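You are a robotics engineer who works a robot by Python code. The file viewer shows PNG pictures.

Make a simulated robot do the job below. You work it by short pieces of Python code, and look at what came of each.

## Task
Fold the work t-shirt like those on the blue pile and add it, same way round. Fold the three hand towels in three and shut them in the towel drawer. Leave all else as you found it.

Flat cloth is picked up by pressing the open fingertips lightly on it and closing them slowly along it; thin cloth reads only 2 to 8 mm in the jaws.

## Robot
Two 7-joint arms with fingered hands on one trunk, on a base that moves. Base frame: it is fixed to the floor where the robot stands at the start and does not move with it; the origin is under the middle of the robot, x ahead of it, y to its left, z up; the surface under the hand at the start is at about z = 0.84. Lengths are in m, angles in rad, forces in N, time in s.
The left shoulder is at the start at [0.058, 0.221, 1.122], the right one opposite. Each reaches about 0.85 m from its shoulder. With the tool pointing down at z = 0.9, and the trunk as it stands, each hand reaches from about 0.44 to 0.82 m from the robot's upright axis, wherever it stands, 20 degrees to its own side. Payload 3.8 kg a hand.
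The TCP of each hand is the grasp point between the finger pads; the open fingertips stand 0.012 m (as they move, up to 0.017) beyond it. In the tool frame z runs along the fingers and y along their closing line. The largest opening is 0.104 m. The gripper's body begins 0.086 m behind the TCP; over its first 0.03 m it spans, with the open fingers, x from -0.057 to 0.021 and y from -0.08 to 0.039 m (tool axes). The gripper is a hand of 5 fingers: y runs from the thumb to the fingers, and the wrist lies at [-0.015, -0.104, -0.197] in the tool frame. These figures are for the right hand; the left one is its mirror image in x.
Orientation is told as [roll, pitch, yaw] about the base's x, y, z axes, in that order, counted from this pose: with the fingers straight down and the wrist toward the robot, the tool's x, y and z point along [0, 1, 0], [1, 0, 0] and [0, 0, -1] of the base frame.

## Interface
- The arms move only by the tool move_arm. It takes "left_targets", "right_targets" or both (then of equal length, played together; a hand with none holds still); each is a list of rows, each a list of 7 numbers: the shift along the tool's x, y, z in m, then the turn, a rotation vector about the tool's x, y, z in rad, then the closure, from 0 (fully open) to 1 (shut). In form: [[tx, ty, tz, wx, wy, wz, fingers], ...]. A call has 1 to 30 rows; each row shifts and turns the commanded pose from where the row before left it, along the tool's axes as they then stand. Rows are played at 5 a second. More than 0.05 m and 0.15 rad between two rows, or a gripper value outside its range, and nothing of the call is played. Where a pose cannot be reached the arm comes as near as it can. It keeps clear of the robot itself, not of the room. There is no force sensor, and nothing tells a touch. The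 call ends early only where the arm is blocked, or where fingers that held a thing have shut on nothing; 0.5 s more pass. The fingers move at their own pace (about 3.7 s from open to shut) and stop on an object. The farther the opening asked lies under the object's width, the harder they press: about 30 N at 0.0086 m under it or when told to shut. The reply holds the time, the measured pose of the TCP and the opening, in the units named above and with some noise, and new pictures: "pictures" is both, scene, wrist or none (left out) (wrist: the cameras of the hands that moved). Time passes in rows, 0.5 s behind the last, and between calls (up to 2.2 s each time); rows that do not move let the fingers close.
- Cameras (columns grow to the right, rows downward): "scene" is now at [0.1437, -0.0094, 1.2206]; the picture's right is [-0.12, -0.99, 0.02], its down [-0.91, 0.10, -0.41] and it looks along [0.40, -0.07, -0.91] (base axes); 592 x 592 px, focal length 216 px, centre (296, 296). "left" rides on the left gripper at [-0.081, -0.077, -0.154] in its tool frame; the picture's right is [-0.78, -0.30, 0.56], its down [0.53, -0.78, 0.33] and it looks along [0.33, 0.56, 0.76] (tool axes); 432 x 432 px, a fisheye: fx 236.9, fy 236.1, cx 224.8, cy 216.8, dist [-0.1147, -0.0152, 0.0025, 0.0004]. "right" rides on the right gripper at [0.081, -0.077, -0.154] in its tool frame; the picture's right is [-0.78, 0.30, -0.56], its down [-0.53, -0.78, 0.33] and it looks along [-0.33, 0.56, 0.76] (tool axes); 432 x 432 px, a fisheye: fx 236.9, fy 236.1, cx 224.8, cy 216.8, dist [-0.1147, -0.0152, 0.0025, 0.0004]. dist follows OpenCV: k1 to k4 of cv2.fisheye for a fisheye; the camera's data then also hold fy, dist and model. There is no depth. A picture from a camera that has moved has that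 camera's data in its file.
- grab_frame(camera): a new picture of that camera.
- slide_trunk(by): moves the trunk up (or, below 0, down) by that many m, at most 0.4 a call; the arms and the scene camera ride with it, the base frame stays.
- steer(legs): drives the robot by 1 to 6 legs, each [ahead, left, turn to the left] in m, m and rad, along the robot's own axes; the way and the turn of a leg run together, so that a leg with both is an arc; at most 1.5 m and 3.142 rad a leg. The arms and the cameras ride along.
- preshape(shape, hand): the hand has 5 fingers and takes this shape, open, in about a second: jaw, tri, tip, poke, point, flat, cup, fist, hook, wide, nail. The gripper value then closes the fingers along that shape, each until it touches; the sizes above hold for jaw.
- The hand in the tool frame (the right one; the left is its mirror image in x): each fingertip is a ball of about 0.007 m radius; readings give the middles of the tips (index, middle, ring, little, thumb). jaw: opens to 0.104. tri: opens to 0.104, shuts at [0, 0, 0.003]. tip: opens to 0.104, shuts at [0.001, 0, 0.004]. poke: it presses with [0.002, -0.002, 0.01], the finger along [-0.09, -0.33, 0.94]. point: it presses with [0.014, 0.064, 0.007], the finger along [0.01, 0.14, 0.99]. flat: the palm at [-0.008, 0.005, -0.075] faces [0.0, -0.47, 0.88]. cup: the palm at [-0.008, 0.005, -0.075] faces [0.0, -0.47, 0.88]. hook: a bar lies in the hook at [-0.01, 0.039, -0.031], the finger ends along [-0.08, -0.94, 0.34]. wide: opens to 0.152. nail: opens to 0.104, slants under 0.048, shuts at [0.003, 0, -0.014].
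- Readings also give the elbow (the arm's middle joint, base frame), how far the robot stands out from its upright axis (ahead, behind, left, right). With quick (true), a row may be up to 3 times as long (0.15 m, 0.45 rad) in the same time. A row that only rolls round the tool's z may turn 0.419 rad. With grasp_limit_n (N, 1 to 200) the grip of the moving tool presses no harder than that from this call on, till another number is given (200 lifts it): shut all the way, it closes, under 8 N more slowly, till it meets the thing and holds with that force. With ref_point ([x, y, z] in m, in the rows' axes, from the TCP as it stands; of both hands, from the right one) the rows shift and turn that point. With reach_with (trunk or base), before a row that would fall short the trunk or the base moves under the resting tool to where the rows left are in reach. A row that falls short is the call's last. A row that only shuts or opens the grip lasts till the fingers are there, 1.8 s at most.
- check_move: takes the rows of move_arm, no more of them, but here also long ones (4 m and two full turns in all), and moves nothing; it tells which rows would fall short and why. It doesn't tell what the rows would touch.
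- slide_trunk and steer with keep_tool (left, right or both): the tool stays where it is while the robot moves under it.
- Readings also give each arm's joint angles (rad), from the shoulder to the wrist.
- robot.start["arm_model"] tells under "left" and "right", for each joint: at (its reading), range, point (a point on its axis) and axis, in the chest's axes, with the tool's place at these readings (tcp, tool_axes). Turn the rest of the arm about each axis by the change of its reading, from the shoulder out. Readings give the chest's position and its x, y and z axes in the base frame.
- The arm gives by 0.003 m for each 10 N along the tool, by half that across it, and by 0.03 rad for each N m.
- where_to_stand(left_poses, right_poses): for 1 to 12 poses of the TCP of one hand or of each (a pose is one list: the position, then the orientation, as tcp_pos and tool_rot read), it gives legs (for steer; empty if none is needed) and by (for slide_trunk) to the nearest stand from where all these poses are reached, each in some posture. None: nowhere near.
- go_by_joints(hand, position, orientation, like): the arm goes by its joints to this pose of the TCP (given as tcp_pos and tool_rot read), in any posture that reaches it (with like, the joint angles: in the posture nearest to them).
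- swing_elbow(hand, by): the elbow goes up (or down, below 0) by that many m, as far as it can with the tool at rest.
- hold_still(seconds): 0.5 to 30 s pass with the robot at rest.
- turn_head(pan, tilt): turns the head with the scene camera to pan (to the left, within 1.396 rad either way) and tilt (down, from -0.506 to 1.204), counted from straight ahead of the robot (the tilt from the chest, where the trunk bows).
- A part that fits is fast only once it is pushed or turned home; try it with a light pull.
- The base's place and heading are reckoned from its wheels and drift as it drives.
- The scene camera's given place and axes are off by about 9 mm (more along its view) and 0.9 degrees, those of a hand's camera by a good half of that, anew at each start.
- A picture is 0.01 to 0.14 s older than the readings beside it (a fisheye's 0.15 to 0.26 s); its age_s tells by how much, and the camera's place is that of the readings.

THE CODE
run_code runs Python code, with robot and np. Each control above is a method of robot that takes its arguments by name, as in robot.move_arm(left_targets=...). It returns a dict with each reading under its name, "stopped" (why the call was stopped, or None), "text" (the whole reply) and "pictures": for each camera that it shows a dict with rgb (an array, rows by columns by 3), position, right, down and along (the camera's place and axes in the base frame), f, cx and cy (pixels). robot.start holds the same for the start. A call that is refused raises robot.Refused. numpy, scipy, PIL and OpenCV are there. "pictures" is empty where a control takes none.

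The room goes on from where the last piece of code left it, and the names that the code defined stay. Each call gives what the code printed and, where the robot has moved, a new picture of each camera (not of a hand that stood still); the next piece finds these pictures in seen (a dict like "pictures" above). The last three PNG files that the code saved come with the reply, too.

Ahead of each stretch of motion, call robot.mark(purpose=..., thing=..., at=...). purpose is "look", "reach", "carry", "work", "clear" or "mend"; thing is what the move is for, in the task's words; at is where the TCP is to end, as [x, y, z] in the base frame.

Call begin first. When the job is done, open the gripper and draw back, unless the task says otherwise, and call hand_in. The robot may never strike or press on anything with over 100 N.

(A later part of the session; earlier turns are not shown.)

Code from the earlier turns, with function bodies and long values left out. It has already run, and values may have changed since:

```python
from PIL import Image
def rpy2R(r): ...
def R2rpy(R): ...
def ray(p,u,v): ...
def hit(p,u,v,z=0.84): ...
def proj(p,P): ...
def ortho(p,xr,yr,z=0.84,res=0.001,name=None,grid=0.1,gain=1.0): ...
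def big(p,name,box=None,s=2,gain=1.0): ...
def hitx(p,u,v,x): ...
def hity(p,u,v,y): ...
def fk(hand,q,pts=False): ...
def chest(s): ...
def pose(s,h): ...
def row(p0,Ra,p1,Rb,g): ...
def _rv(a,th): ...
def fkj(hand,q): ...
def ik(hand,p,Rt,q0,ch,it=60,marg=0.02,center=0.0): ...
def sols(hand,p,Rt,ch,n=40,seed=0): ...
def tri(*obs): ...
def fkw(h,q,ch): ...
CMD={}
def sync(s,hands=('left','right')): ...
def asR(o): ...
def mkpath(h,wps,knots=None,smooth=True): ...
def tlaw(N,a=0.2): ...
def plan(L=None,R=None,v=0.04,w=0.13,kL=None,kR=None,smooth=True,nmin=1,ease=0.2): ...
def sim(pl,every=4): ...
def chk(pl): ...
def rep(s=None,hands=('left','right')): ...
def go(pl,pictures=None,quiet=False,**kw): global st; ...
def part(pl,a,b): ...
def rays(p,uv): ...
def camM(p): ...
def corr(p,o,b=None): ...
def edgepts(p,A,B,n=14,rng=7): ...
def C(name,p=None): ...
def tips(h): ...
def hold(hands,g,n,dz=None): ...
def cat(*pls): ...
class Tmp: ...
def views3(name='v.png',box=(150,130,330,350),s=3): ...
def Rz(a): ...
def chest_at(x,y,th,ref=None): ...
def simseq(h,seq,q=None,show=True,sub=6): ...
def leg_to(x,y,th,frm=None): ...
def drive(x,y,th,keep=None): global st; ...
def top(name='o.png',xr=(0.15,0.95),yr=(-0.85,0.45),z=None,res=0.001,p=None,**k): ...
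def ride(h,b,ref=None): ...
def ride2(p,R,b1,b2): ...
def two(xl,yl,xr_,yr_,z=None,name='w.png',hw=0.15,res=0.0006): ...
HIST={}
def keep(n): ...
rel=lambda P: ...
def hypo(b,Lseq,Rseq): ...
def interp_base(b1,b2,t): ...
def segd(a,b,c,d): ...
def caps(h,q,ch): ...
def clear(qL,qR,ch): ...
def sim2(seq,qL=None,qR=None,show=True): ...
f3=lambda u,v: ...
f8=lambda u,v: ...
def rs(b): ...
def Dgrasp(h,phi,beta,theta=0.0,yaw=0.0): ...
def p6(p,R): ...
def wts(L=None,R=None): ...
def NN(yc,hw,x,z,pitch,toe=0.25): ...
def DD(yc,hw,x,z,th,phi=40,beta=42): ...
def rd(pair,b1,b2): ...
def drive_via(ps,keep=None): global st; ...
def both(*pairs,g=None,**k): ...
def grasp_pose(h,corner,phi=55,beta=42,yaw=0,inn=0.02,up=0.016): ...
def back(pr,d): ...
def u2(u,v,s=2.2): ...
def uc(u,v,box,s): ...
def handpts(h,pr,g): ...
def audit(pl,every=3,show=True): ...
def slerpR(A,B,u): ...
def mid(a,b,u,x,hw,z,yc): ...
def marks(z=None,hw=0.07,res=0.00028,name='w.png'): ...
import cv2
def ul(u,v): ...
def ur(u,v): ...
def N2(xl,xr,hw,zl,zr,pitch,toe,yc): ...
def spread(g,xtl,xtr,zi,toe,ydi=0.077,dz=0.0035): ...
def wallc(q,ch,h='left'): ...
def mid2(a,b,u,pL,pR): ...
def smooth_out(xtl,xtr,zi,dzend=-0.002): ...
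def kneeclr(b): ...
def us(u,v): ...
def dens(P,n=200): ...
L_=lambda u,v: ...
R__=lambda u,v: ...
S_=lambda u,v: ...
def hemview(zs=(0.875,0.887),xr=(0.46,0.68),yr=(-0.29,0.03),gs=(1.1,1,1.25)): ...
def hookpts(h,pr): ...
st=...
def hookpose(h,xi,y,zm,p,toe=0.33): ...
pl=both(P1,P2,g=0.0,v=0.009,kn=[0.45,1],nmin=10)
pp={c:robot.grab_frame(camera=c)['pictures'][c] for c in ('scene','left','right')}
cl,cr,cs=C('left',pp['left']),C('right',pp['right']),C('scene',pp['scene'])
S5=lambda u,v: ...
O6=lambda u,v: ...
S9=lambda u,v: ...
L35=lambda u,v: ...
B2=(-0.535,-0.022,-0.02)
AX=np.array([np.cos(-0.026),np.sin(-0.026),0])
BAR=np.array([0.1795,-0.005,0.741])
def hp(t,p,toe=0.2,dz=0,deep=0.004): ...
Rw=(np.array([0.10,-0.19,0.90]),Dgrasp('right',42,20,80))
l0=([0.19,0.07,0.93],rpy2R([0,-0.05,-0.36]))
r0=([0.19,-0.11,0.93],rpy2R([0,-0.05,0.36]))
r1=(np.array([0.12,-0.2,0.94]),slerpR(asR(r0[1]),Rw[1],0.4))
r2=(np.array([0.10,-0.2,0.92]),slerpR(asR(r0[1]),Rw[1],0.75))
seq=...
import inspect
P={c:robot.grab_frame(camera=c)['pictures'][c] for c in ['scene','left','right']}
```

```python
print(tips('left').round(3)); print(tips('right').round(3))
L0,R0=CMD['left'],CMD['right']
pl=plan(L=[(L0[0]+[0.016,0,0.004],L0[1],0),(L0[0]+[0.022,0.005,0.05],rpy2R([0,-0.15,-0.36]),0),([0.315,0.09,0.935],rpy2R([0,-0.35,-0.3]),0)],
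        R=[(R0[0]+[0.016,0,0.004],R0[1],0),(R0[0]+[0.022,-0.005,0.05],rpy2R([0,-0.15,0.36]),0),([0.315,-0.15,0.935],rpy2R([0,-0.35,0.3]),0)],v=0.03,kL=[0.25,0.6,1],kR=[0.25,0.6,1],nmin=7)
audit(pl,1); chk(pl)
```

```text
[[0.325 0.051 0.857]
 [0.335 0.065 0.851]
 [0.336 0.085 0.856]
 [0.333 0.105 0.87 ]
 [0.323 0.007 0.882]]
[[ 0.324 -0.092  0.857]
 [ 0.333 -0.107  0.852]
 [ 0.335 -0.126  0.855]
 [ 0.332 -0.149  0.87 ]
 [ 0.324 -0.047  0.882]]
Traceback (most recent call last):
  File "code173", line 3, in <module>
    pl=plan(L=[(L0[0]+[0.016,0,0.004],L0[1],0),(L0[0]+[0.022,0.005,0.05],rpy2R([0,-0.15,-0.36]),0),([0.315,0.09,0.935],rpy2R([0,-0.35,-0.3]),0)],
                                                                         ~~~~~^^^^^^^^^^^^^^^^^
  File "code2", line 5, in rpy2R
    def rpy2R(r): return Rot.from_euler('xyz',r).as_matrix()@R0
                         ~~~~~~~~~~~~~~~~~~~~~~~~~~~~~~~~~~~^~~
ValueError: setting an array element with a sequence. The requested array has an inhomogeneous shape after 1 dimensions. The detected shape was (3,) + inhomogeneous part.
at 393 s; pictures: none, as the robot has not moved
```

```python
R0=np.array([[0,1,0],[1,0,0],[0,0,-1.]]).T
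print(np.abs(rpy2R(st['left_tool_rot'])-CMD['left'][1]).max())
cl,cr=CMD['left'],CMD['right']
pl=plan(L=[(cl[0]+[0.016,0,0.004],cl[1],0),(cl[0]+[0.022,0.005,0.05],rpy2R([0,-0.15,-0.36]),0),([0.315,0.09,0.935],rpy2R([0,-0.35,-0.3]),0)],
        R=[(cr[0]+[0.016,0,0.004],cr[1],0),(cr[0]+[0.022,-0.005,0.05],rpy2R([0,-0.15,0.36]),0),([0.315,-0.15,0.935],rpy2R([0,-0.35,0.3]),0)],v=0.03,kL=[0.25,0.6,1],kR=[0.25,0.6,1],nmin=7)
audit(pl,1); chk(pl)
```

```text
0.0
0  l [0.306 0.069 0.839] g0.00 q [ 1.12  0.17 -0.54  1.04  0.54 -1.13  0.01] elb [-0.1   0.23  0.97] low 0.826 r [ 0.305 -0.111  0.839] g0.00 q [ 1.12  0.15 -0.56  1.04  0.52 -1.13  0.04] elb [-0.1  -0.28  0.97] low 0.826 0.025
1  l [0.314 0.069 0.843] g0.00 q [ 1.15  0.15 -0.54  0.97  0.54 -1.12 -0.01] elb [-0.1   0.22  0.98] low 0.829 r [ 0.313 -0.111  0.843] g0.00 q [ 1.16  0.13 -0.55  0.97  0.53 -1.11  0.02] elb [-0.1  -0.27  0.98] low 0.829 0.025
2  l [0.318 0.071 0.861] g0.00 q [ 1.16  0.16 -0.53  1.01  0.55 -1.12 -0.01] elb [-0.1   0.23  0.98] low 0.845 r [ 0.317 -0.112  0.861] g0.00 q [ 1.17  0.14 -0.54  1.    0.53 -1.12  0.02] elb [-0.1  -0.27  0.98] low 0.845 0.031
3  l [0.32  0.074 0.886] g0.00 q [ 1.15  0.18 -0.51  1.09  0.55 -1.13  0.01] elb [-0.1   0.23  0.98] low 0.868 r [ 0.319 -0.115  0.886] g0.00 q [ 1.16  0.17 -0.53  1.08  0.53 -1.13  0.03] elb [-0.1  -0.28  0.98] low 0.868 0.042
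4  l [0.319 0.078 0.906] g0.00 q [ 1.12  0.22 -0.49  1.18  0.53 -1.12  0.04] elb [-0.1   0.24  0.97] low 0.883 r [ 0.319 -0.123  0.906] g0.00 q [ 1.13  0.21 -0.51  1.18  0.53 -1.12  0.05] elb [-0.1  -0.29  0.97] low 0.883 0.058
5  l [0.317 0.085 0.924] g0.00 q [ 1.07  0.25 -0.47  1.3   0.5  -1.09  0.09] elb [-0.11  0.26  0.96] low 0.897 r [ 0.317 -0.138  0.924] g0.00 q [ 1.07  0.26 -0.48  1.3   0.51 -1.09  0.09] elb [-0.11 -0.31  0.96] low 0.897 0.08
6  l [0.315 0.09  0.935] g0.00 q [ 1.03  0.28 -0.46  1.37  0.47 -1.07  0.12] elb [-0.12  0.26  0.95] low 0.905 r [ 0.315 -0.15   0.935] g0.00 q [ 1.03  0.29 -0.45  1.37  0.49 -1.06  0.11] elb [-0.12 -0.32  0.95] low 0.905 0.095
rows 7 minclear (np.float64(0.025), 'cam', 'cam') err 0.0000 Lelb ymax 0.262 zmin 0.953 Relb ymin -0.319 zmin 0.954
CHECK: every row is in reach
at 393 s; pictures: scene
```

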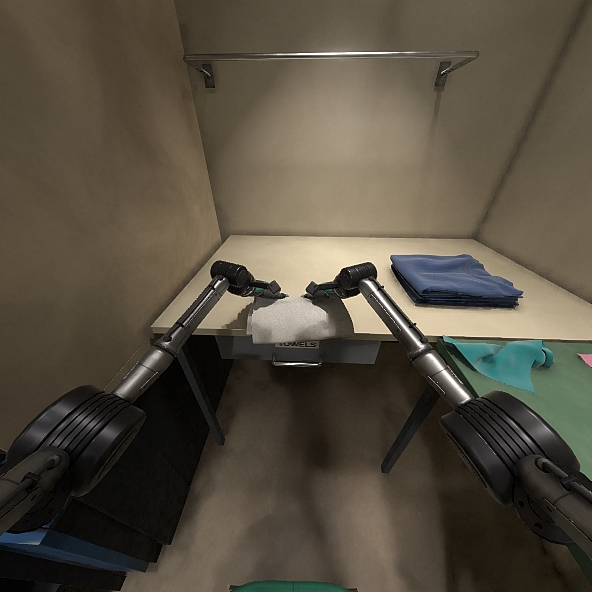

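```python
pl=plan(L=[(cl[0]+[0.016,0,0.004],cl[1],0),(cl[0]+[0.022,0.005,0.05],rpy2R([0,-0.15,-0.36]),0),([0.315,0.09,0.935],rpy2R([0,-0.35,-0.3]),0)],
        R=[(cr[0]+[0.016,0,0.004],cr[1],0),(cr[0]+[0.022,-0.003,0.05],rpy2R([0,-0.1,0.36]),0),([0.32,-0.12,0.935],rpy2R([0,-0.2,0.33]),0)],v=0.03,kL=[0.25,0.6,1],kR=[0.25,0.6,1],nmin=7)
audit(pl,7)
robot.mark(purpose='clear',thing='hand towels',at=[0.315,0.09,0.935])
go(pl,pictures='both')
```

```text
6  l [0.315 0.09  0.935] g0.00 q [ 1.03  0.28 -0.46  1.37  0.47 -1.07  0.12] elb [-0.12  0.26  0.95] low 0.905 r [ 0.32  -0.12   0.935] g0.00 q [ 1.18  0.19 -0.51  1.18  0.52 -1.18  0.08] elb [-0.1  -0.29  0.99] low 0.913 0.066
rows 7 minclear (np.float64(0.025), 'cam', 'cam') err 0.0002 Lelb ymax 0.262 zmin 0.953 Relb ymin -0.289 zmin 0.969
t 395.0 stopped None base [-0.4119, -0.0265, -0.001] chest [-0.3921, -0.0261, 1.1258] out [0.8, 0.38, 0.37, 0.35]
  left [0.3157, 0.0897, 0.9343] [-0.002, -0.347, -0.297] w 0.04 elb [-0.1191, 0.268, 0.9571] q [1.044, 0.298, -0.489, 1.375, 0.492, -1.058, 0.152] dev [ 0.001 -0.    -0.001]
  right [0.3196, -0.1194, 0.9344] [0.0, -0.199, 0.328] w 0.0399 elb [-0.094, -0.298, 0.992] q [1.201, 0.23, -0.571, 1.183, 0.562, -1.162, 0.127] dev [-0.     0.001 -0.001]
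at 395 s; pictures: scene, right, left
```

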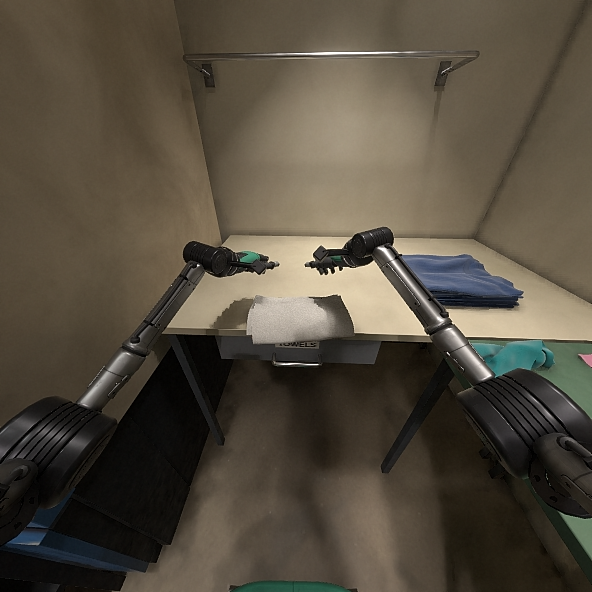

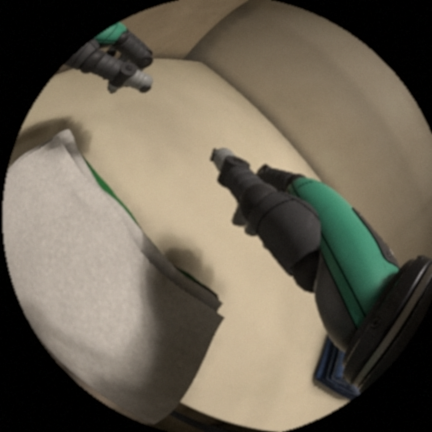

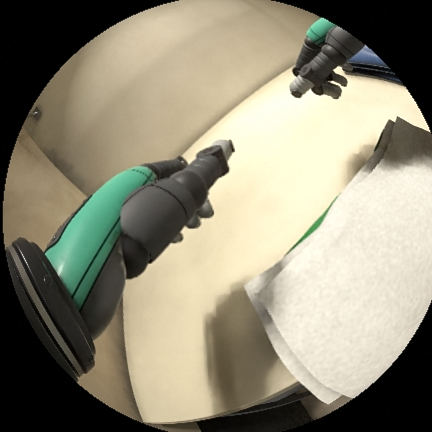

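```python
robot.mark(purpose='reach',thing='towel drawer handle',at=[float(v) for v in hp(0,-1.15)[0]])
st=robot.preshape(shape='jaw',hand='left'); st=robot.preshape(shape='jaw',hand='right')
sync(st); CMD['left'][2]=0; CMD['right'][2]=0
print(tips('left').round(3)); print(tips('right').round(3))
if min(tips('left')[:,2].min(),tips('right')[:,2].min())>0.905:
    drive(-0.535,-0.022,-0.02)
```

```text
[[0.367 0.067 0.951]
 [0.374 0.083 0.95 ]
 [0.377 0.099 0.954]
 [0.373 0.117 0.971]
 [0.264 0.105 0.913]]
[[ 0.371 -0.096  0.943]
 [ 0.379 -0.111  0.942]
 [ 0.382 -0.127  0.945]
 [ 0.383 -0.144  0.965]
 [ 0.267 -0.132  0.92 ]]
t 398.5 stopped None base [-0.5368, -0.0246, -0.02] chest [-0.5192, -0.0209, 1.1259] out [0.8, 0.36, 0.37, 0.35]
  left [0.1907, 0.0802, 0.9359] [-0.002, -0.349, -0.319] w 0.1035 elb [-0.2389, 0.267, 0.957] q [1.042, 0.3, -0.489, 1.379, 0.492, -1.059, 0.152] dev [-0.125 -0.01   0.002]
  right [0.1912, -0.1299, 0.9357] [0.0, -0.201, 0.307] w 0.097 elb [-0.2251, -0.2998, 0.992] q [1.201, 0.23, -0.571, 1.183, 0.562, -1.162, 0.126] dev [-0.128 -0.01   0.002]
at 398 s; pictures: scene, right, left
```

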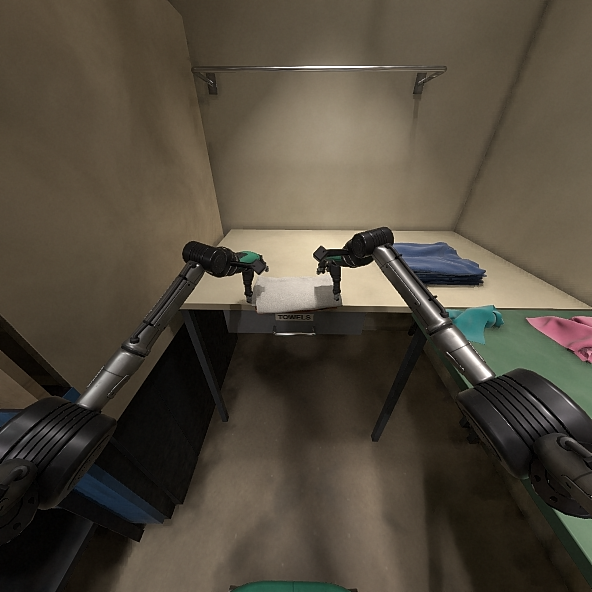

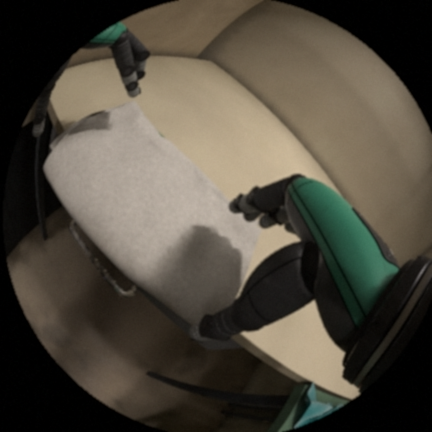

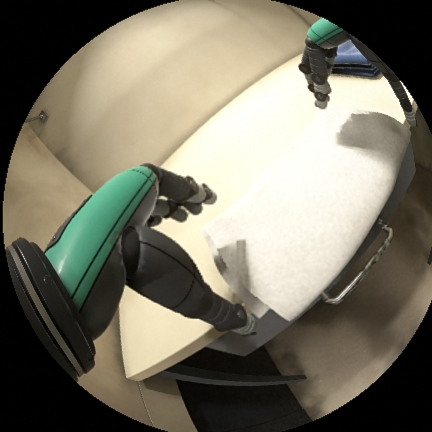

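```python
PB={c:seen[c] for c in seen}; HIST['B2']=dict(st=st,pics=dict(PB))
def draw(c,pts,box,s,name,gain=1.0,pics=None,col=(255,0,0)):
    p=C(c,(pics or seen)[c]); im=np.clip(p['rgb']*gain,0,255).astype(np.uint8)[box[1]:box[3],box[0]:box[2]]
    im=cv2.resize(im,None,fx=s,fy=s,interpolation=cv2.INTER_CUBIC)
    for u,v in proj(p,np.array(pts)): cv2.circle(im,(int((u+0.5-box[0])*s),int((v+0.5-box[1])*s)),3,col,-1)
    Image.fromarray(im).save(name); return im
AY=np.array([0.026,1,0])
pts=[BAR+AY*d for d in (-0.08,-0.04,0,0.035)]+[BAR+AY*d+AX*0.038 for d in (-0.092,0.045)]
draw('left',pts,(250,170,432,360),5,'l.png',1.3); draw('right',pts,(20,170,200,360),5,'r.png',2.5); draw('scene',pts,(215,270,385,350),6,'s.png',1.5)
```

```text
at 398 s; pictures: l.png, r.png, s.png
```

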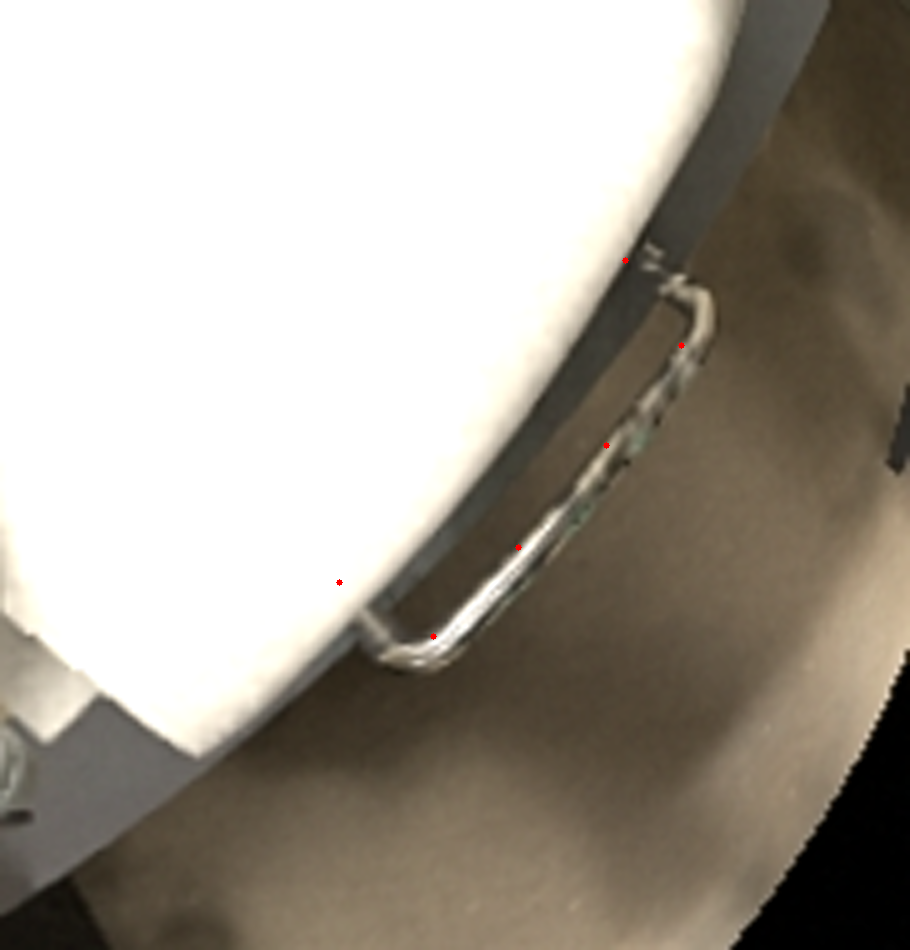

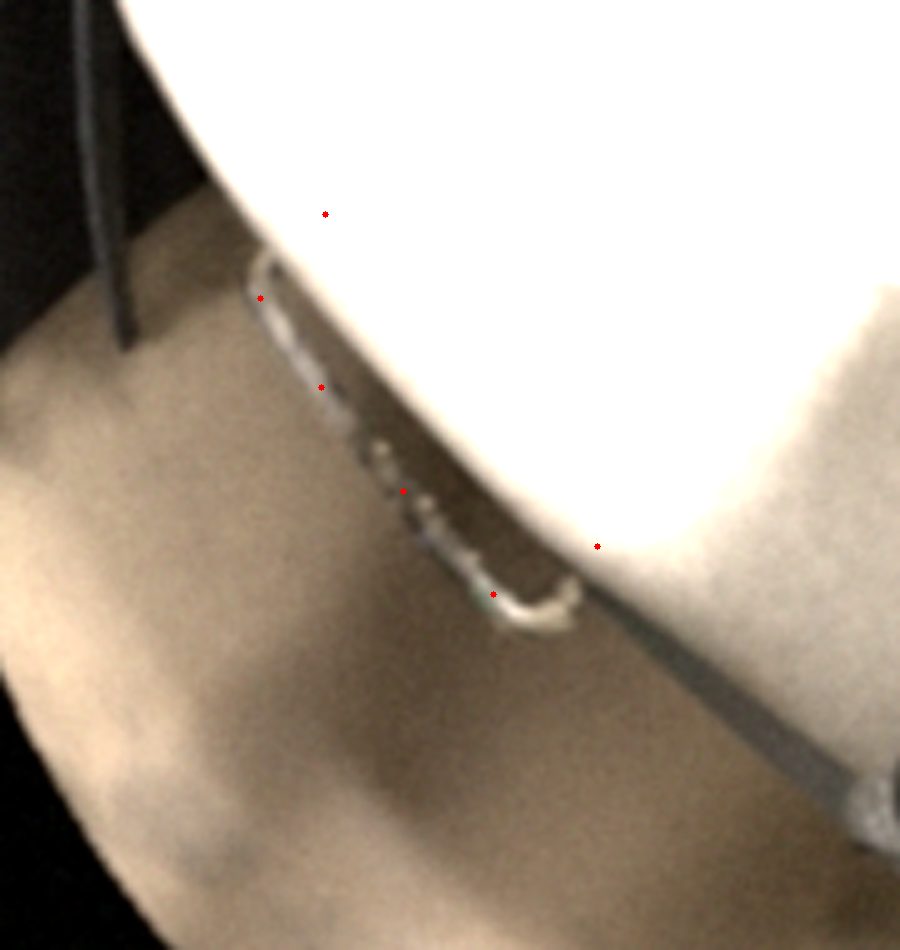

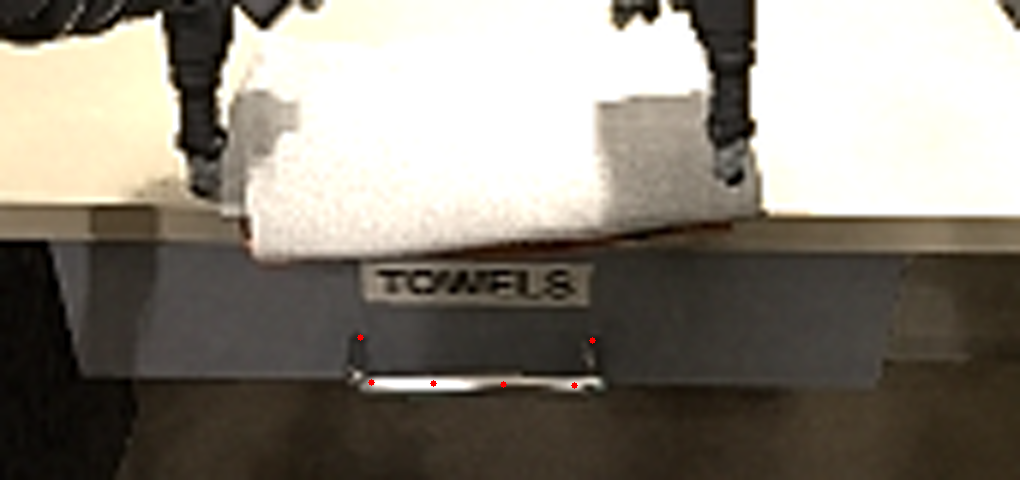

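```python
print(r1); print(r2); print(Rw)
print(R2rpy(asR(r1[1])),R2rpy(asR(r2[1])),R2rpy(Rw[1]))
gB=1-0.04/0.104
pl=plan(L=[([0.09,0.075,0.90],rpy2R([0,-0.6,-0.28]),0.3),(*hp(0.08,-1.15,dz=0.01),gB)],
        R=[(r1[0],r1[1],0.05),(r2[0],r2[1],0.1),(Rw[0],Rw[1],0.15)],v=0.04,w=0.14)
audit(pl,2); chk(pl)
```

```text
(array([ 0.12, -0.2 ,  0.94]), array([[ 0.504,  0.863,  0.021],
       [ 0.663, -0.403,  0.631],
       [ 0.554, -0.304, -0.775]]))
(array([ 0.1 , -0.2 ,  0.92]), array([[ 0.853,  0.314,  0.416],
       [-0.202, -0.538,  0.818],
       [ 0.481, -0.782, -0.396]]))
(array([ 0.1 , -0.19,  0.9 ]), array([[ 0.659, -0.087,  0.747],
       [-0.743, -0.229,  0.629],
       [ 0.116, -0.97 , -0.216]]))
[ 0.62   0.309 -0.436] [ 0.882  0.898 -1.043] [ 0.494  1.323 -1.935]
1  l [0.173 0.08  0.933] g0.04 q [ 0.97  0.33 -0.48  1.49  0.46 -1.06  0.19] elb [-0.25  0.28  0.94] low 0.902 r [ 0.18  -0.142  0.937] g0.01 q [ 1.18  0.25 -0.53  1.22  0.57 -1.22  0.22] elb [-0.23 -0.31  0.99] low 0.917 0.087
3  l [0.14  0.079 0.927] g0.11 q [ 0.83  0.39 -0.46  1.69  0.4  -1.05  0.27] elb [-0.28  0.29  0.92] low 0.894 r [ 0.161 -0.164  0.939] g0.02 q [ 1.13  0.29 -0.45  1.3   0.59 -1.34  0.4 ] elb [-0.24 -0.32  0.98] low 0.925 0.136
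5  l [0.109 0.078 0.917] g0.19 q [ 0.69  0.42 -0.45  1.85  0.31 -1.    0.34] elb [-0.32  0.3   0.9 ] low 0.883 r [ 0.142 -0.184  0.94 ] g0.03 q [ 1.08  0.31 -0.35  1.36  0.61 -1.44  0.6 ] elb [-0.25 -0.33  0.97] low 0.918 0.196
7  l [0.092 0.076 0.905] g0.27 q [ 0.57  0.44 -0.43  1.93  0.21 -0.91  0.39] elb [-0.34  0.31  0.88] low 0.871 r [ 0.127 -0.197  0.94 ] g0.04 q [ 1.02  0.32 -0.27  1.41  0.62 -1.52  0.81] elb [-0.26 -0.33  0.96] low 0.907 0.245
9  l [0.09  0.073 0.892] g0.33 q [ 0.49  0.42 -0.43  1.93  0.11 -0.79  0.42] elb [-0.36  0.3   0.87] low 0.857 r [ 0.117 -0.2    0.94 ] g0.05 q [ 0.97  0.3  -0.19  1.46  0.61 -1.58  1.03] elb [-0.26 -0.33  0.94] low 0.897 0.247
11  l [0.09  0.067 0.875] g0.38 q [ 0.41  0.37 -0.42  1.91 -0.02 -0.65  0.46] elb [-0.38  0.29  0.86] low 0.839 r [ 0.11  -0.2    0.936] g0.07 q [ 0.9   0.26 -0.12  1.52  0.58 -1.62  1.26] elb [-0.28 -0.32  0.93] low 0.885 0.241
13  l [0.091 0.057 0.855] g0.43 q [ 0.34  0.29 -0.39  1.85 -0.17 -0.49  0.49] elb [-0.4   0.27  0.84] low 0.819 r [ 0.103 -0.2    0.929] g0.08 q [ 0.83  0.21 -0.05  1.59  0.54 -1.65  1.49] elb [-0.29 -0.31  0.91] low 0.871 0.231
15  l [0.092 0.045 0.832] g0.48 q [ 0.26  0.16 -0.34  1.76 -0.34 -0.29  0.51] elb [-0.42  0.23  0.83] low 0.796 r [ 0.1   -0.2    0.922] g0.10 q [ 0.76  0.15  0.01  1.65  0.5  -1.66  1.72] elb [-0.3  -0.29  0.9 ] low 0.860 0.217
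17  l [0.095 0.03  0.806] g0.52 q [ 0.21 -0.03 -0.24  1.62 -0.51 -0.05  0.49] elb [-0.43  0.18  0.83] low 0.770 r [ 0.1   -0.199  0.915] g0.11 q [ 0.72  0.08  0.07  1.68  0.44 -1.66  1.93] elb [-0.31 -0.27  0.89] low 0.851 0.203
19  l [0.099 0.013 0.778] g0.57 q [ 0.21 -0.22 -0.09  1.42 -0.6   0.24  0.38] elb [-0.44  0.13  0.84] low 0.743 r [ 0.1   -0.195  0.907] g0.13 q [ 0.68 -0.01  0.11  1.72  0.38 -1.66  2.15] elb [-0.32 -0.25  0.88] low 0.844 0.187
21  l [0.102 0.    0.757] g0.61 q [ 0.26 -0.31  0.01  1.25 -0.59  0.44  0.27] elb [-0.42  0.11  0.85] low 0.723 r [ 0.1   -0.191  0.902] g0.15 q [ 0.65 -0.07  0.14  1.74  0.33 -1.65  2.3 ] elb [-0.32 -0.23  0.87] low 0.840 0.161
22  l [ 0.104 -0.003  0.751] g0.62 q [ 0.28 -0.33  0.04  1.19 -0.58  0.5   0.24] elb [-0.42  0.11  0.85] low 0.717 r [ 0.1  -0.19  0.9 ] g0.15 q [ 0.65 -0.09  0.14  1.74  0.31 -1.65  2.34] elb [-0.33 -0.22  0.87] low 0.839 0.15
rows 23 minclear (np.float64(0.073), 'cam', 'cam') err 0.0001 Lelb ymax 0.308 zmin 0.829 Relb ymin -0.331 zmin 0.873
CHECK: every row is in reach
at 401 s; pictures: scene
```

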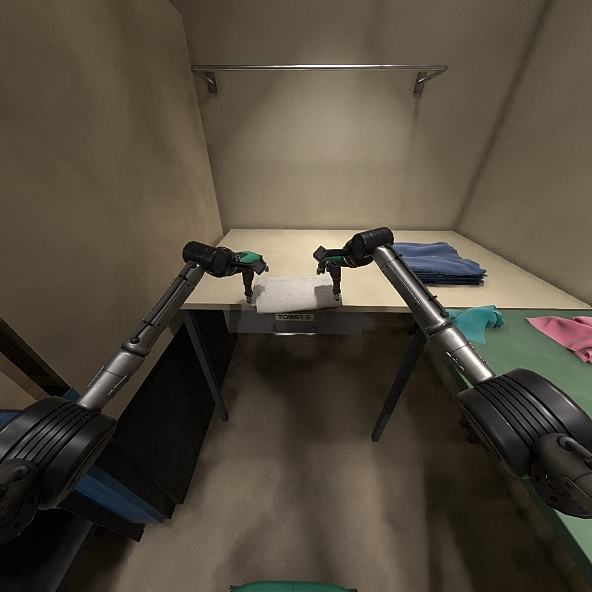

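```python
def boxd(P,lo,hi): 
    P=np.atleast_2d(P); return np.linalg.norm(np.maximum(0,np.maximum(np.array(lo)-P,P-np.array(hi))),axis=1)
def stackclr(pl):
    return {h:[round(float(boxd(handpts(h,(p,R),g),[0.147,-0.18,0.83],[0.33,0.115,0.892]).min()-0.007),3) for p,R,g in pl[h][1]] for h in pl}
Rw=(np.array([0.09,-0.185,0.90]),Rw[1])
pl=plan(L=[([0.085,0.065,0.90],rpy2R([0,-0.6,-0.28]),0.3),(*hp(0.08,-1.15,dz=0.01),gB)],
        R=[([0.125,-0.16,0.945],r1[1],0.05),([0.10,-0.175,0.925],r2[1],0.1),(Rw[0],Rw[1],0.15)],v=0.04,w=0.14)
audit(pl,4); chk(pl); print(stackclr(pl))
```

```text
3  l [0.139 0.077 0.928] g0.10 q [ 0.84  0.38 -0.47  1.69  0.39 -1.06  0.28] elb [-0.28  0.29  0.92] low 0.895 r [ 0.164 -0.142  0.942] g0.02 q [ 1.15  0.24 -0.47  1.27  0.56 -1.33  0.43] elb [-0.23 -0.31  0.98] low 0.928 0.118
7  l [0.088 0.068 0.907] g0.26 q [ 0.58  0.42 -0.45  1.94  0.19 -0.94  0.4 ] elb [-0.34  0.3   0.88] low 0.872 r [ 0.133 -0.156  0.945] g0.04 q [ 1.06  0.24 -0.31  1.39  0.56 -1.52  0.86] elb [-0.25 -0.31  0.96] low 0.912 0.198
11  l [0.085 0.055 0.877] g0.37 q [ 0.42  0.36 -0.44  1.92 -0.05 -0.69  0.48] elb [-0.38  0.29  0.86] low 0.841 r [ 0.114 -0.166  0.941] g0.07 q [ 0.93  0.2  -0.16  1.51  0.53 -1.63  1.31] elb [-0.27 -0.3   0.93] low 0.890 0.197
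15  l [0.088 0.035 0.834] g0.47 q [ 0.27  0.16 -0.37  1.77 -0.39 -0.32  0.55] elb [-0.42  0.23  0.83] low 0.798 r [ 0.101 -0.174  0.927] g0.10 q [ 0.78  0.1  -0.01  1.65  0.44 -1.67  1.74] elb [-0.3  -0.28  0.9 ] low 0.865 0.185
19  l [0.097 0.01  0.778] g0.57 q [ 0.21 -0.25 -0.08  1.43 -0.67  0.24  0.43] elb [-0.44  0.13  0.84] low 0.743 r [ 0.093 -0.182  0.91 ] g0.13 q [ 0.66 -0.05  0.1   1.76  0.34 -1.67  2.16] elb [-0.32 -0.24  0.87] low 0.846 0.173
22  l [ 0.104 -0.003  0.751] g0.62 q [ 0.28 -0.35  0.07  1.19 -0.65  0.51  0.28] elb [-0.42  0.1   0.85] low 0.717 r [ 0.09  -0.185  0.9  ] g0.15 q [ 0.62 -0.12  0.15  1.79  0.29 -1.66  2.33] elb [-0.33 -0.21  0.87] low 0.839 0.133
rows 23 minclear (np.float64(0.07), 'cam', 'cam') err 0.0001 Lelb ymax 0.305 zmin 0.829 Relb ymin -0.309 zmin 0.870
CHECK: every row is in reach
{'left': [0.018, 0.023, 0.034, 0.047, 0.044, 0.039, 0.035, 0.032, 0.03, 0.027, 0.023, 0.02, 0.02, 0.021, 0.022, 0.023, 0.024, 0.024, 0.025, 0.032, 0.04, 0.048, 0.052], 'right': [0.028, 0.034, 0.043, 0.04, 0.036, 0.031, 0.027, 0.024, 0.022, 0.019, 0.016, 0.014, 0.015, 0.013, 0.016, 0.022, 0.027, 0.033, 0.038, 0.043, 0.047, 0.049, 0.051]}
at 403 s; pictures: scene
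```

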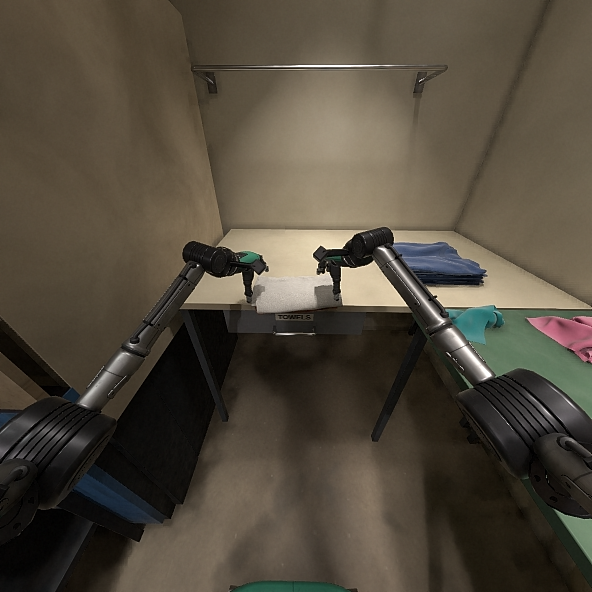

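```python
pl=plan(L=[([0.075,0.06,0.895],rpy2R([0,-0.65,-0.28]),0.33),(*hp(0.075,-1.15,dz=0.008),gB)],
        R=[([0.118,-0.16,0.947],r1[1],0.05),([0.097,-0.175,0.927],r2[1],0.1),(Rw[0],Rw[1],0.15)],v=0.04,w=0.14)
audit(pl,30); print({h:min(v) for h,v in stackclr(pl).items()})
robot.mark(purpose='reach',thing='towel drawer handle',at=[float(v) for v in hp(0,-1.15)[0]])
go(pl,pictures='both'); keep('pre_handle')
```

```text
22  l [ 0.109 -0.003  0.749] g0.62 q [ 0.31 -0.35  0.09  1.16 -0.65  0.52  0.27] elb [-0.41  0.1   0.85] low 0.715 r [ 0.09  -0.185  0.9  ] g0.15 q [ 0.62 -0.13  0.15  1.79  0.28 -1.67  2.32] elb [-0.33 -0.21  0.87] low 0.839 0.13
rows 23 minclear (np.float64(0.07), 'cam', 'cam') err 0.0001 Lelb ymax 0.306 zmin 0.828 Relb ymin -0.312 zmin 0.870
{'left': 0.018, 'right': 0.016}
t 409.1 stopped None base [-0.5363, -0.0246, -0.02] chest [-0.5171, -0.0212, 1.1258] out [0.67, 0.36, 0.34, 0.34]
  left [0.1097, -0.0032, 0.7481] [-0.001, -1.152, -0.227] w 0.041 elb [-0.359, 0.2339, 0.8509] q [0.499, 0.197, -0.77, 1.162, 1.066, 0.644, -0.675] dev [ 0.001 -0.    -0.001]
  right [0.0912, -0.1848, 0.8987] [0.491, 1.32, -1.937] w 0.0874 elb [-0.337, -0.303, 0.871] q [0.607, 0.202, -0.084, 1.794, 0.564, -1.546, 2.599] dev [ 0.001  0.    -0.001]
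at 409 s; pictures: scene, right, left
```

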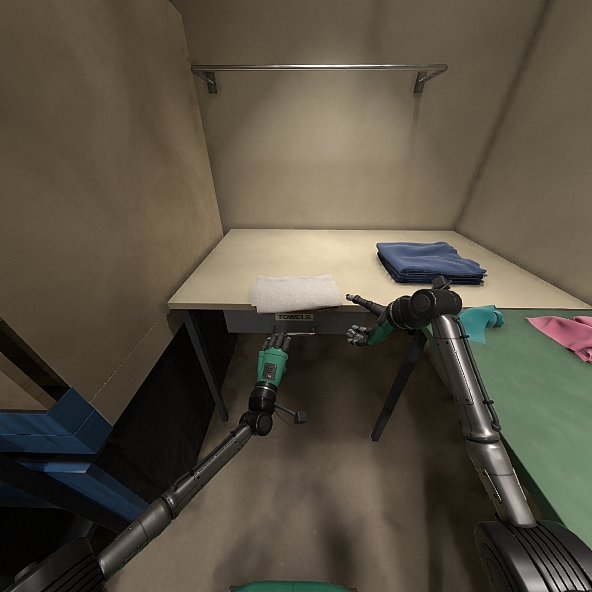

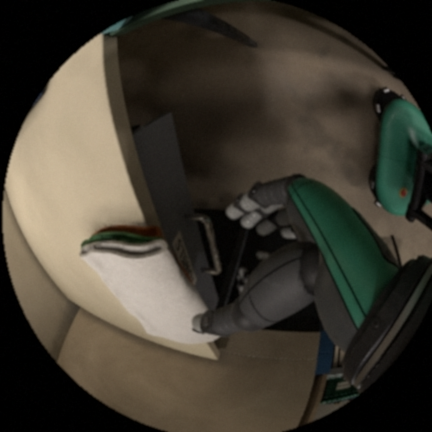

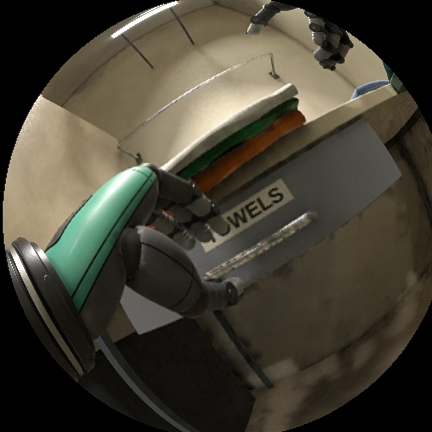

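```python
PH=HIST['pre_handle']['pics']
draw('left',pts,(140,70,340,300),5,'l.png',1.4,pics=PH); draw('right',pts,(60,180,260,370),5,'r.png',2.0,pics=PH); draw('scene',pts,(392,270,592,592),3,'s.png',1.5,pics=PH)
```

```text
at 409 s; pictures: l.png, r.png, s.png
```

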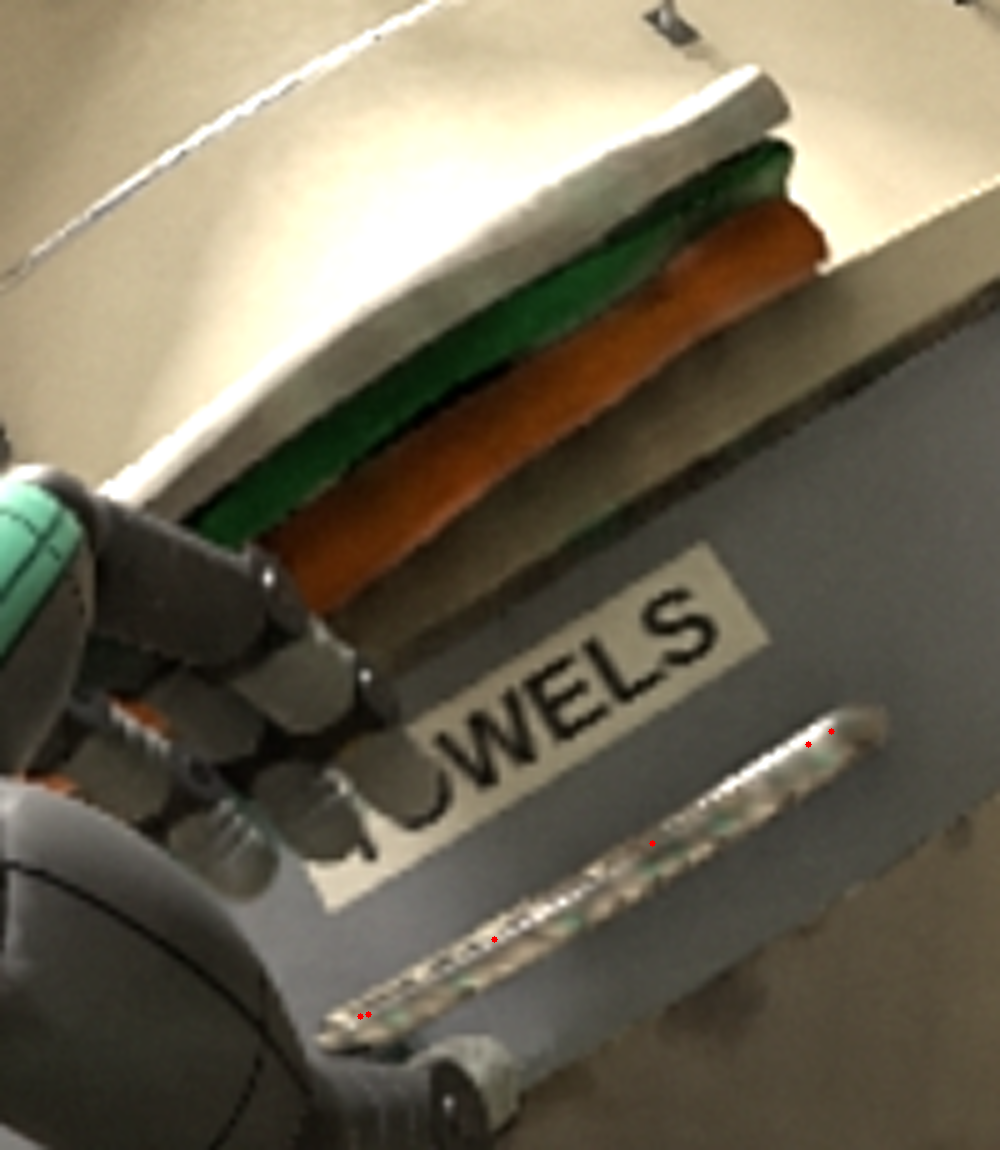

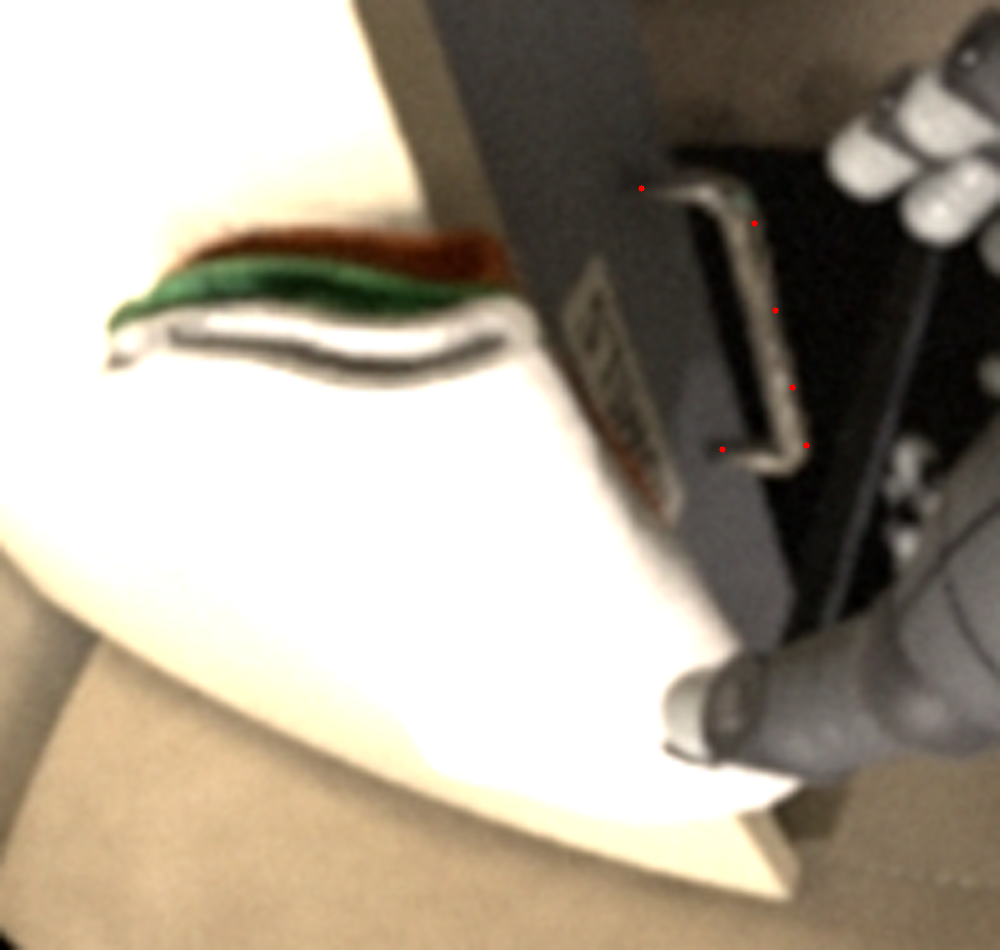

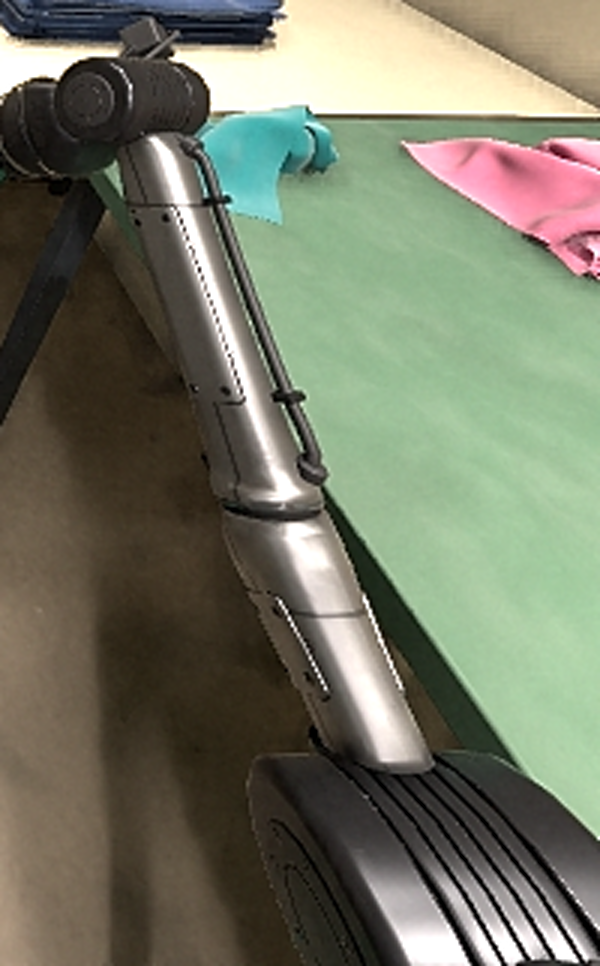

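```python
cL,cR,cS=C('left',PH['left']),C('right',PH['right']),C('scene',PH['scene'])
def px(u,v,box,s): return u/s+box[0]-0.5,v/s+box[1]-0.5
bl,br=(140,70),(60,180)
for nm,a,b in [('orange R mid',(805,228),(497,255)),('orange R bottom',(826,262),(500,238)),('green R',(785,165),(490,297)),('white R',(775,90),(530,325)),('post R',(872,722),(725,185)),('label TR',(705,542),(563,315)),('label BR',(770,640),(598,255))]:
    print(nm,tri((cL,*px(*a,bl,5)),(cR,*px(*b,br,5))))
for a in [(330,490),(505,755),(95,180)]: print(hit(cS,*px(*a,(392,270),3),z=0.84))
for a in [(1000,180),(830,268),(1000,280),(700,448),(400,665)]: print('table edge',hitx(cL,*px(*a,bl,5),0.207))
for a in [(700,330),(560,420),(450,520),(340,600)]: print('orange bottom if x=.18/.19',hitx(cL,*px(*a,bl,5),0.18),hitx(cL,*px(*a,bl,5),0.195))
for a in [(400,1010),(600,890),(800,765)]: print('bar',hitx(cL,*px(*a,bl,5),0.178))
```

```text
orange R mid (array([ 0.188, -0.166,  0.85 ]), np.float64(0.0003))
orange R bottom (array([ 0.193, -0.165,  0.841]), np.float64(0.0016))
green R (array([ 0.18 , -0.17 ,  0.866]), np.float64(0.0015))
white R (array([ 0.161, -0.176,  0.878]), np.float64(0.0014))
post R (array([ 0.185, -0.101,  0.738]), np.float64(0.0016))
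label TR (array([ 0.218, -0.097,  0.8  ]), np.float64(0.0011))
label BR (array([ 0.219, -0.096,  0.77 ]), np.float64(0.002))
[-0.177 -0.402  0.84 ]
[-0.288 -0.394  0.84 ]
[ 0.091 -0.394  0.84 ]
table edge [ 0.207 -0.246  0.844]
table edge [ 0.207 -0.172  0.844]
table edge [ 0.207 -0.218  0.817]
table edge [ 0.207 -0.109  0.818]
table edge [ 0.207 -0.015  0.811]
orange bottom if x=.18/.19 [ 0.18  -0.121  0.836] [ 0.195 -0.125  0.841]
orange bottom if x=.18/.19 [ 0.18  -0.079  0.834] [ 0.195 -0.081  0.839]
orange bottom if x=.18/.19 [ 0.18  -0.045  0.827] [ 0.195 -0.045  0.832]
orange bottom if x=.18/.19 [ 0.18  -0.014  0.825] [ 0.195 -0.012  0.83 ]
bar [0.178 0.021 0.738]
bar [ 0.178 -0.03   0.738]
bar [ 0.178 -0.081  0.738]
at 409 s; pictures: none, as the robot has not moved
```

```python
BAR=np.array([0.1776,-0.02,0.7385])
pl=plan(L=[(*hp(0.03,-1.15,dz=0.002,deep=0.007),gB),(*hp(0,-1.15,deep=0.007),gB)],v=0.02)
audit(pl,30)
with Tmp() as T:
    T.add(pl); T.add(hold(['left'],1.0,1))
go(T.pl,pictures='both'); print(tips('left').round(3))
```

```text
4  l [ 0.185 -0.02   0.738] g0.62 q [ 0.84 -0.02 -0.9   0.53  0.97  0.77 -0.36] elb [-0.28  0.17  0.9 ] low 0.705 r [ 0.09  -0.185  0.9  ] g0.15 q [ 0.6   0.2  -0.08  1.8   0.57 -1.54  2.6 ] elb [-0.34 -0.3   0.87] low 0.839 0.151
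rows 5 minclear (np.float64(0.151), 'cam', 'hand') err 0.0002 Lelb ymax 0.224 zmin 0.855 Relb ymin -0.303 zmin 0.871
t 413.0 stopped None base [-0.5363, -0.0246, -0.02] chest [-0.5152, -0.0212, 1.1254] out [0.74, 0.36, 0.34, 0.34]
  left [0.1866, -0.0188, 0.7314] [0.005, -1.14, -0.23] w 0.0006 elb [-0.2761, 0.1601, 0.9051] q [0.857, -0.04, -0.894, 0.473, 0.944, 0.782, -0.328] dev [ 0.002  0.001 -0.007]
[[ 0.189 -0.026  0.733]
 [ 0.187 -0.009  0.728]
 [ 0.19   0.007  0.73 ]
 [ 0.187  0.025  0.74 ]
 [ 0.185 -0.02   0.729]]
at 413 s; pictures: scene, left
```

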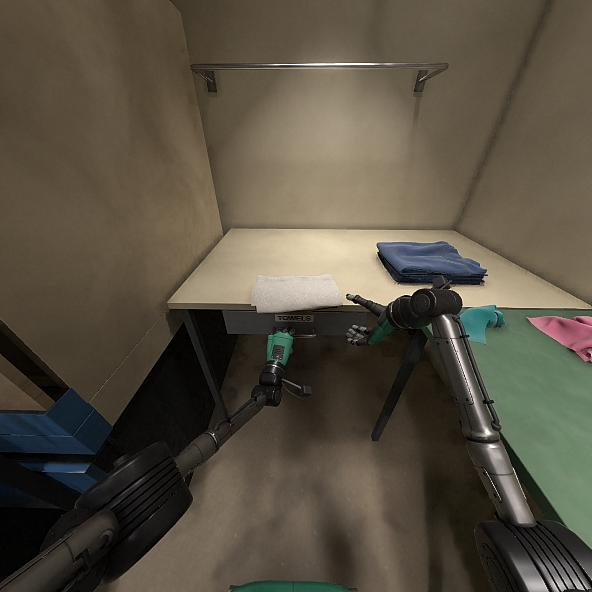

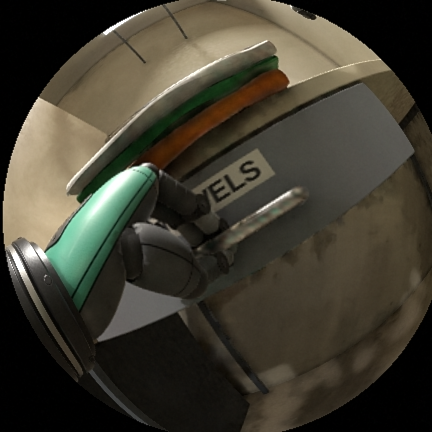

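```python
big(seen['left'],'l.png',(130,130,330,320),5,1.6); big(seen['scene'],'s.png',(235,300,335,400),8,2.0)
print(st['text'])
```

```text
time: 413.0
left_tcp_pos: [0.1866, -0.0188, 0.7314]
left_tool_rot: [0.005, -1.14, -0.23]
left_grip_width: 0.0006
left_shape: jaw
left_fingertips: [[-0.0067, 0.0031, 0.0025], [0.0097, -0.0036, -0.0002], [0.0259, -0.0027, -0.0018], [0.0425, 0.0037, -0.0117], [-0.0019, -0.0031, 0.0001]]
left_joint angles: [0.857, -0.04, -0.894, 0.473, 0.944, 0.782, -0.328]
left_elbow: [-0.2761, 0.1601, 0.9051]
right_tcp_pos: [0.0926, -0.185, 0.8983]
right_tool_rot: [0.485, 1.318, -1.943]
right_grip_width: 0.0874
right_shape: jaw
right_fingertips: [[0.0057, 0.0513, 0.0044], [-0.0116, 0.0512, 0.0044], [-0.027, 0.0517, 0.0004], [-0.0433, 0.0523, -0.0177], [0.0, -0.0514, 0.0027]]
right_joint angles: [0.607, 0.204, -0.084, 1.794, 0.564, -1.546, 2.597]
right_elbow: [-0.337, -0.303, 0.871]
left joints allow a turn about the tool's z of: [2.443, -1.396]
trunk travel left (down, up): [-0.2, 0.257]
robot x, y, heading: [-0.5363, -0.0246, -0.02]
stands out: [0.74, 0.36, 0.34, 0.34]
chest position: [-0.5152, -0.0212, 1.1254]
chest axes: [[0.9844, -0.0218, -0.1747], [0.0222, 0.9998, 0.0001], [0.1746, -0.004, 0.9846]]
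head pan, tilt: [-0.002, 0.422]
at 413 s; pictures: l.png, s.png
```

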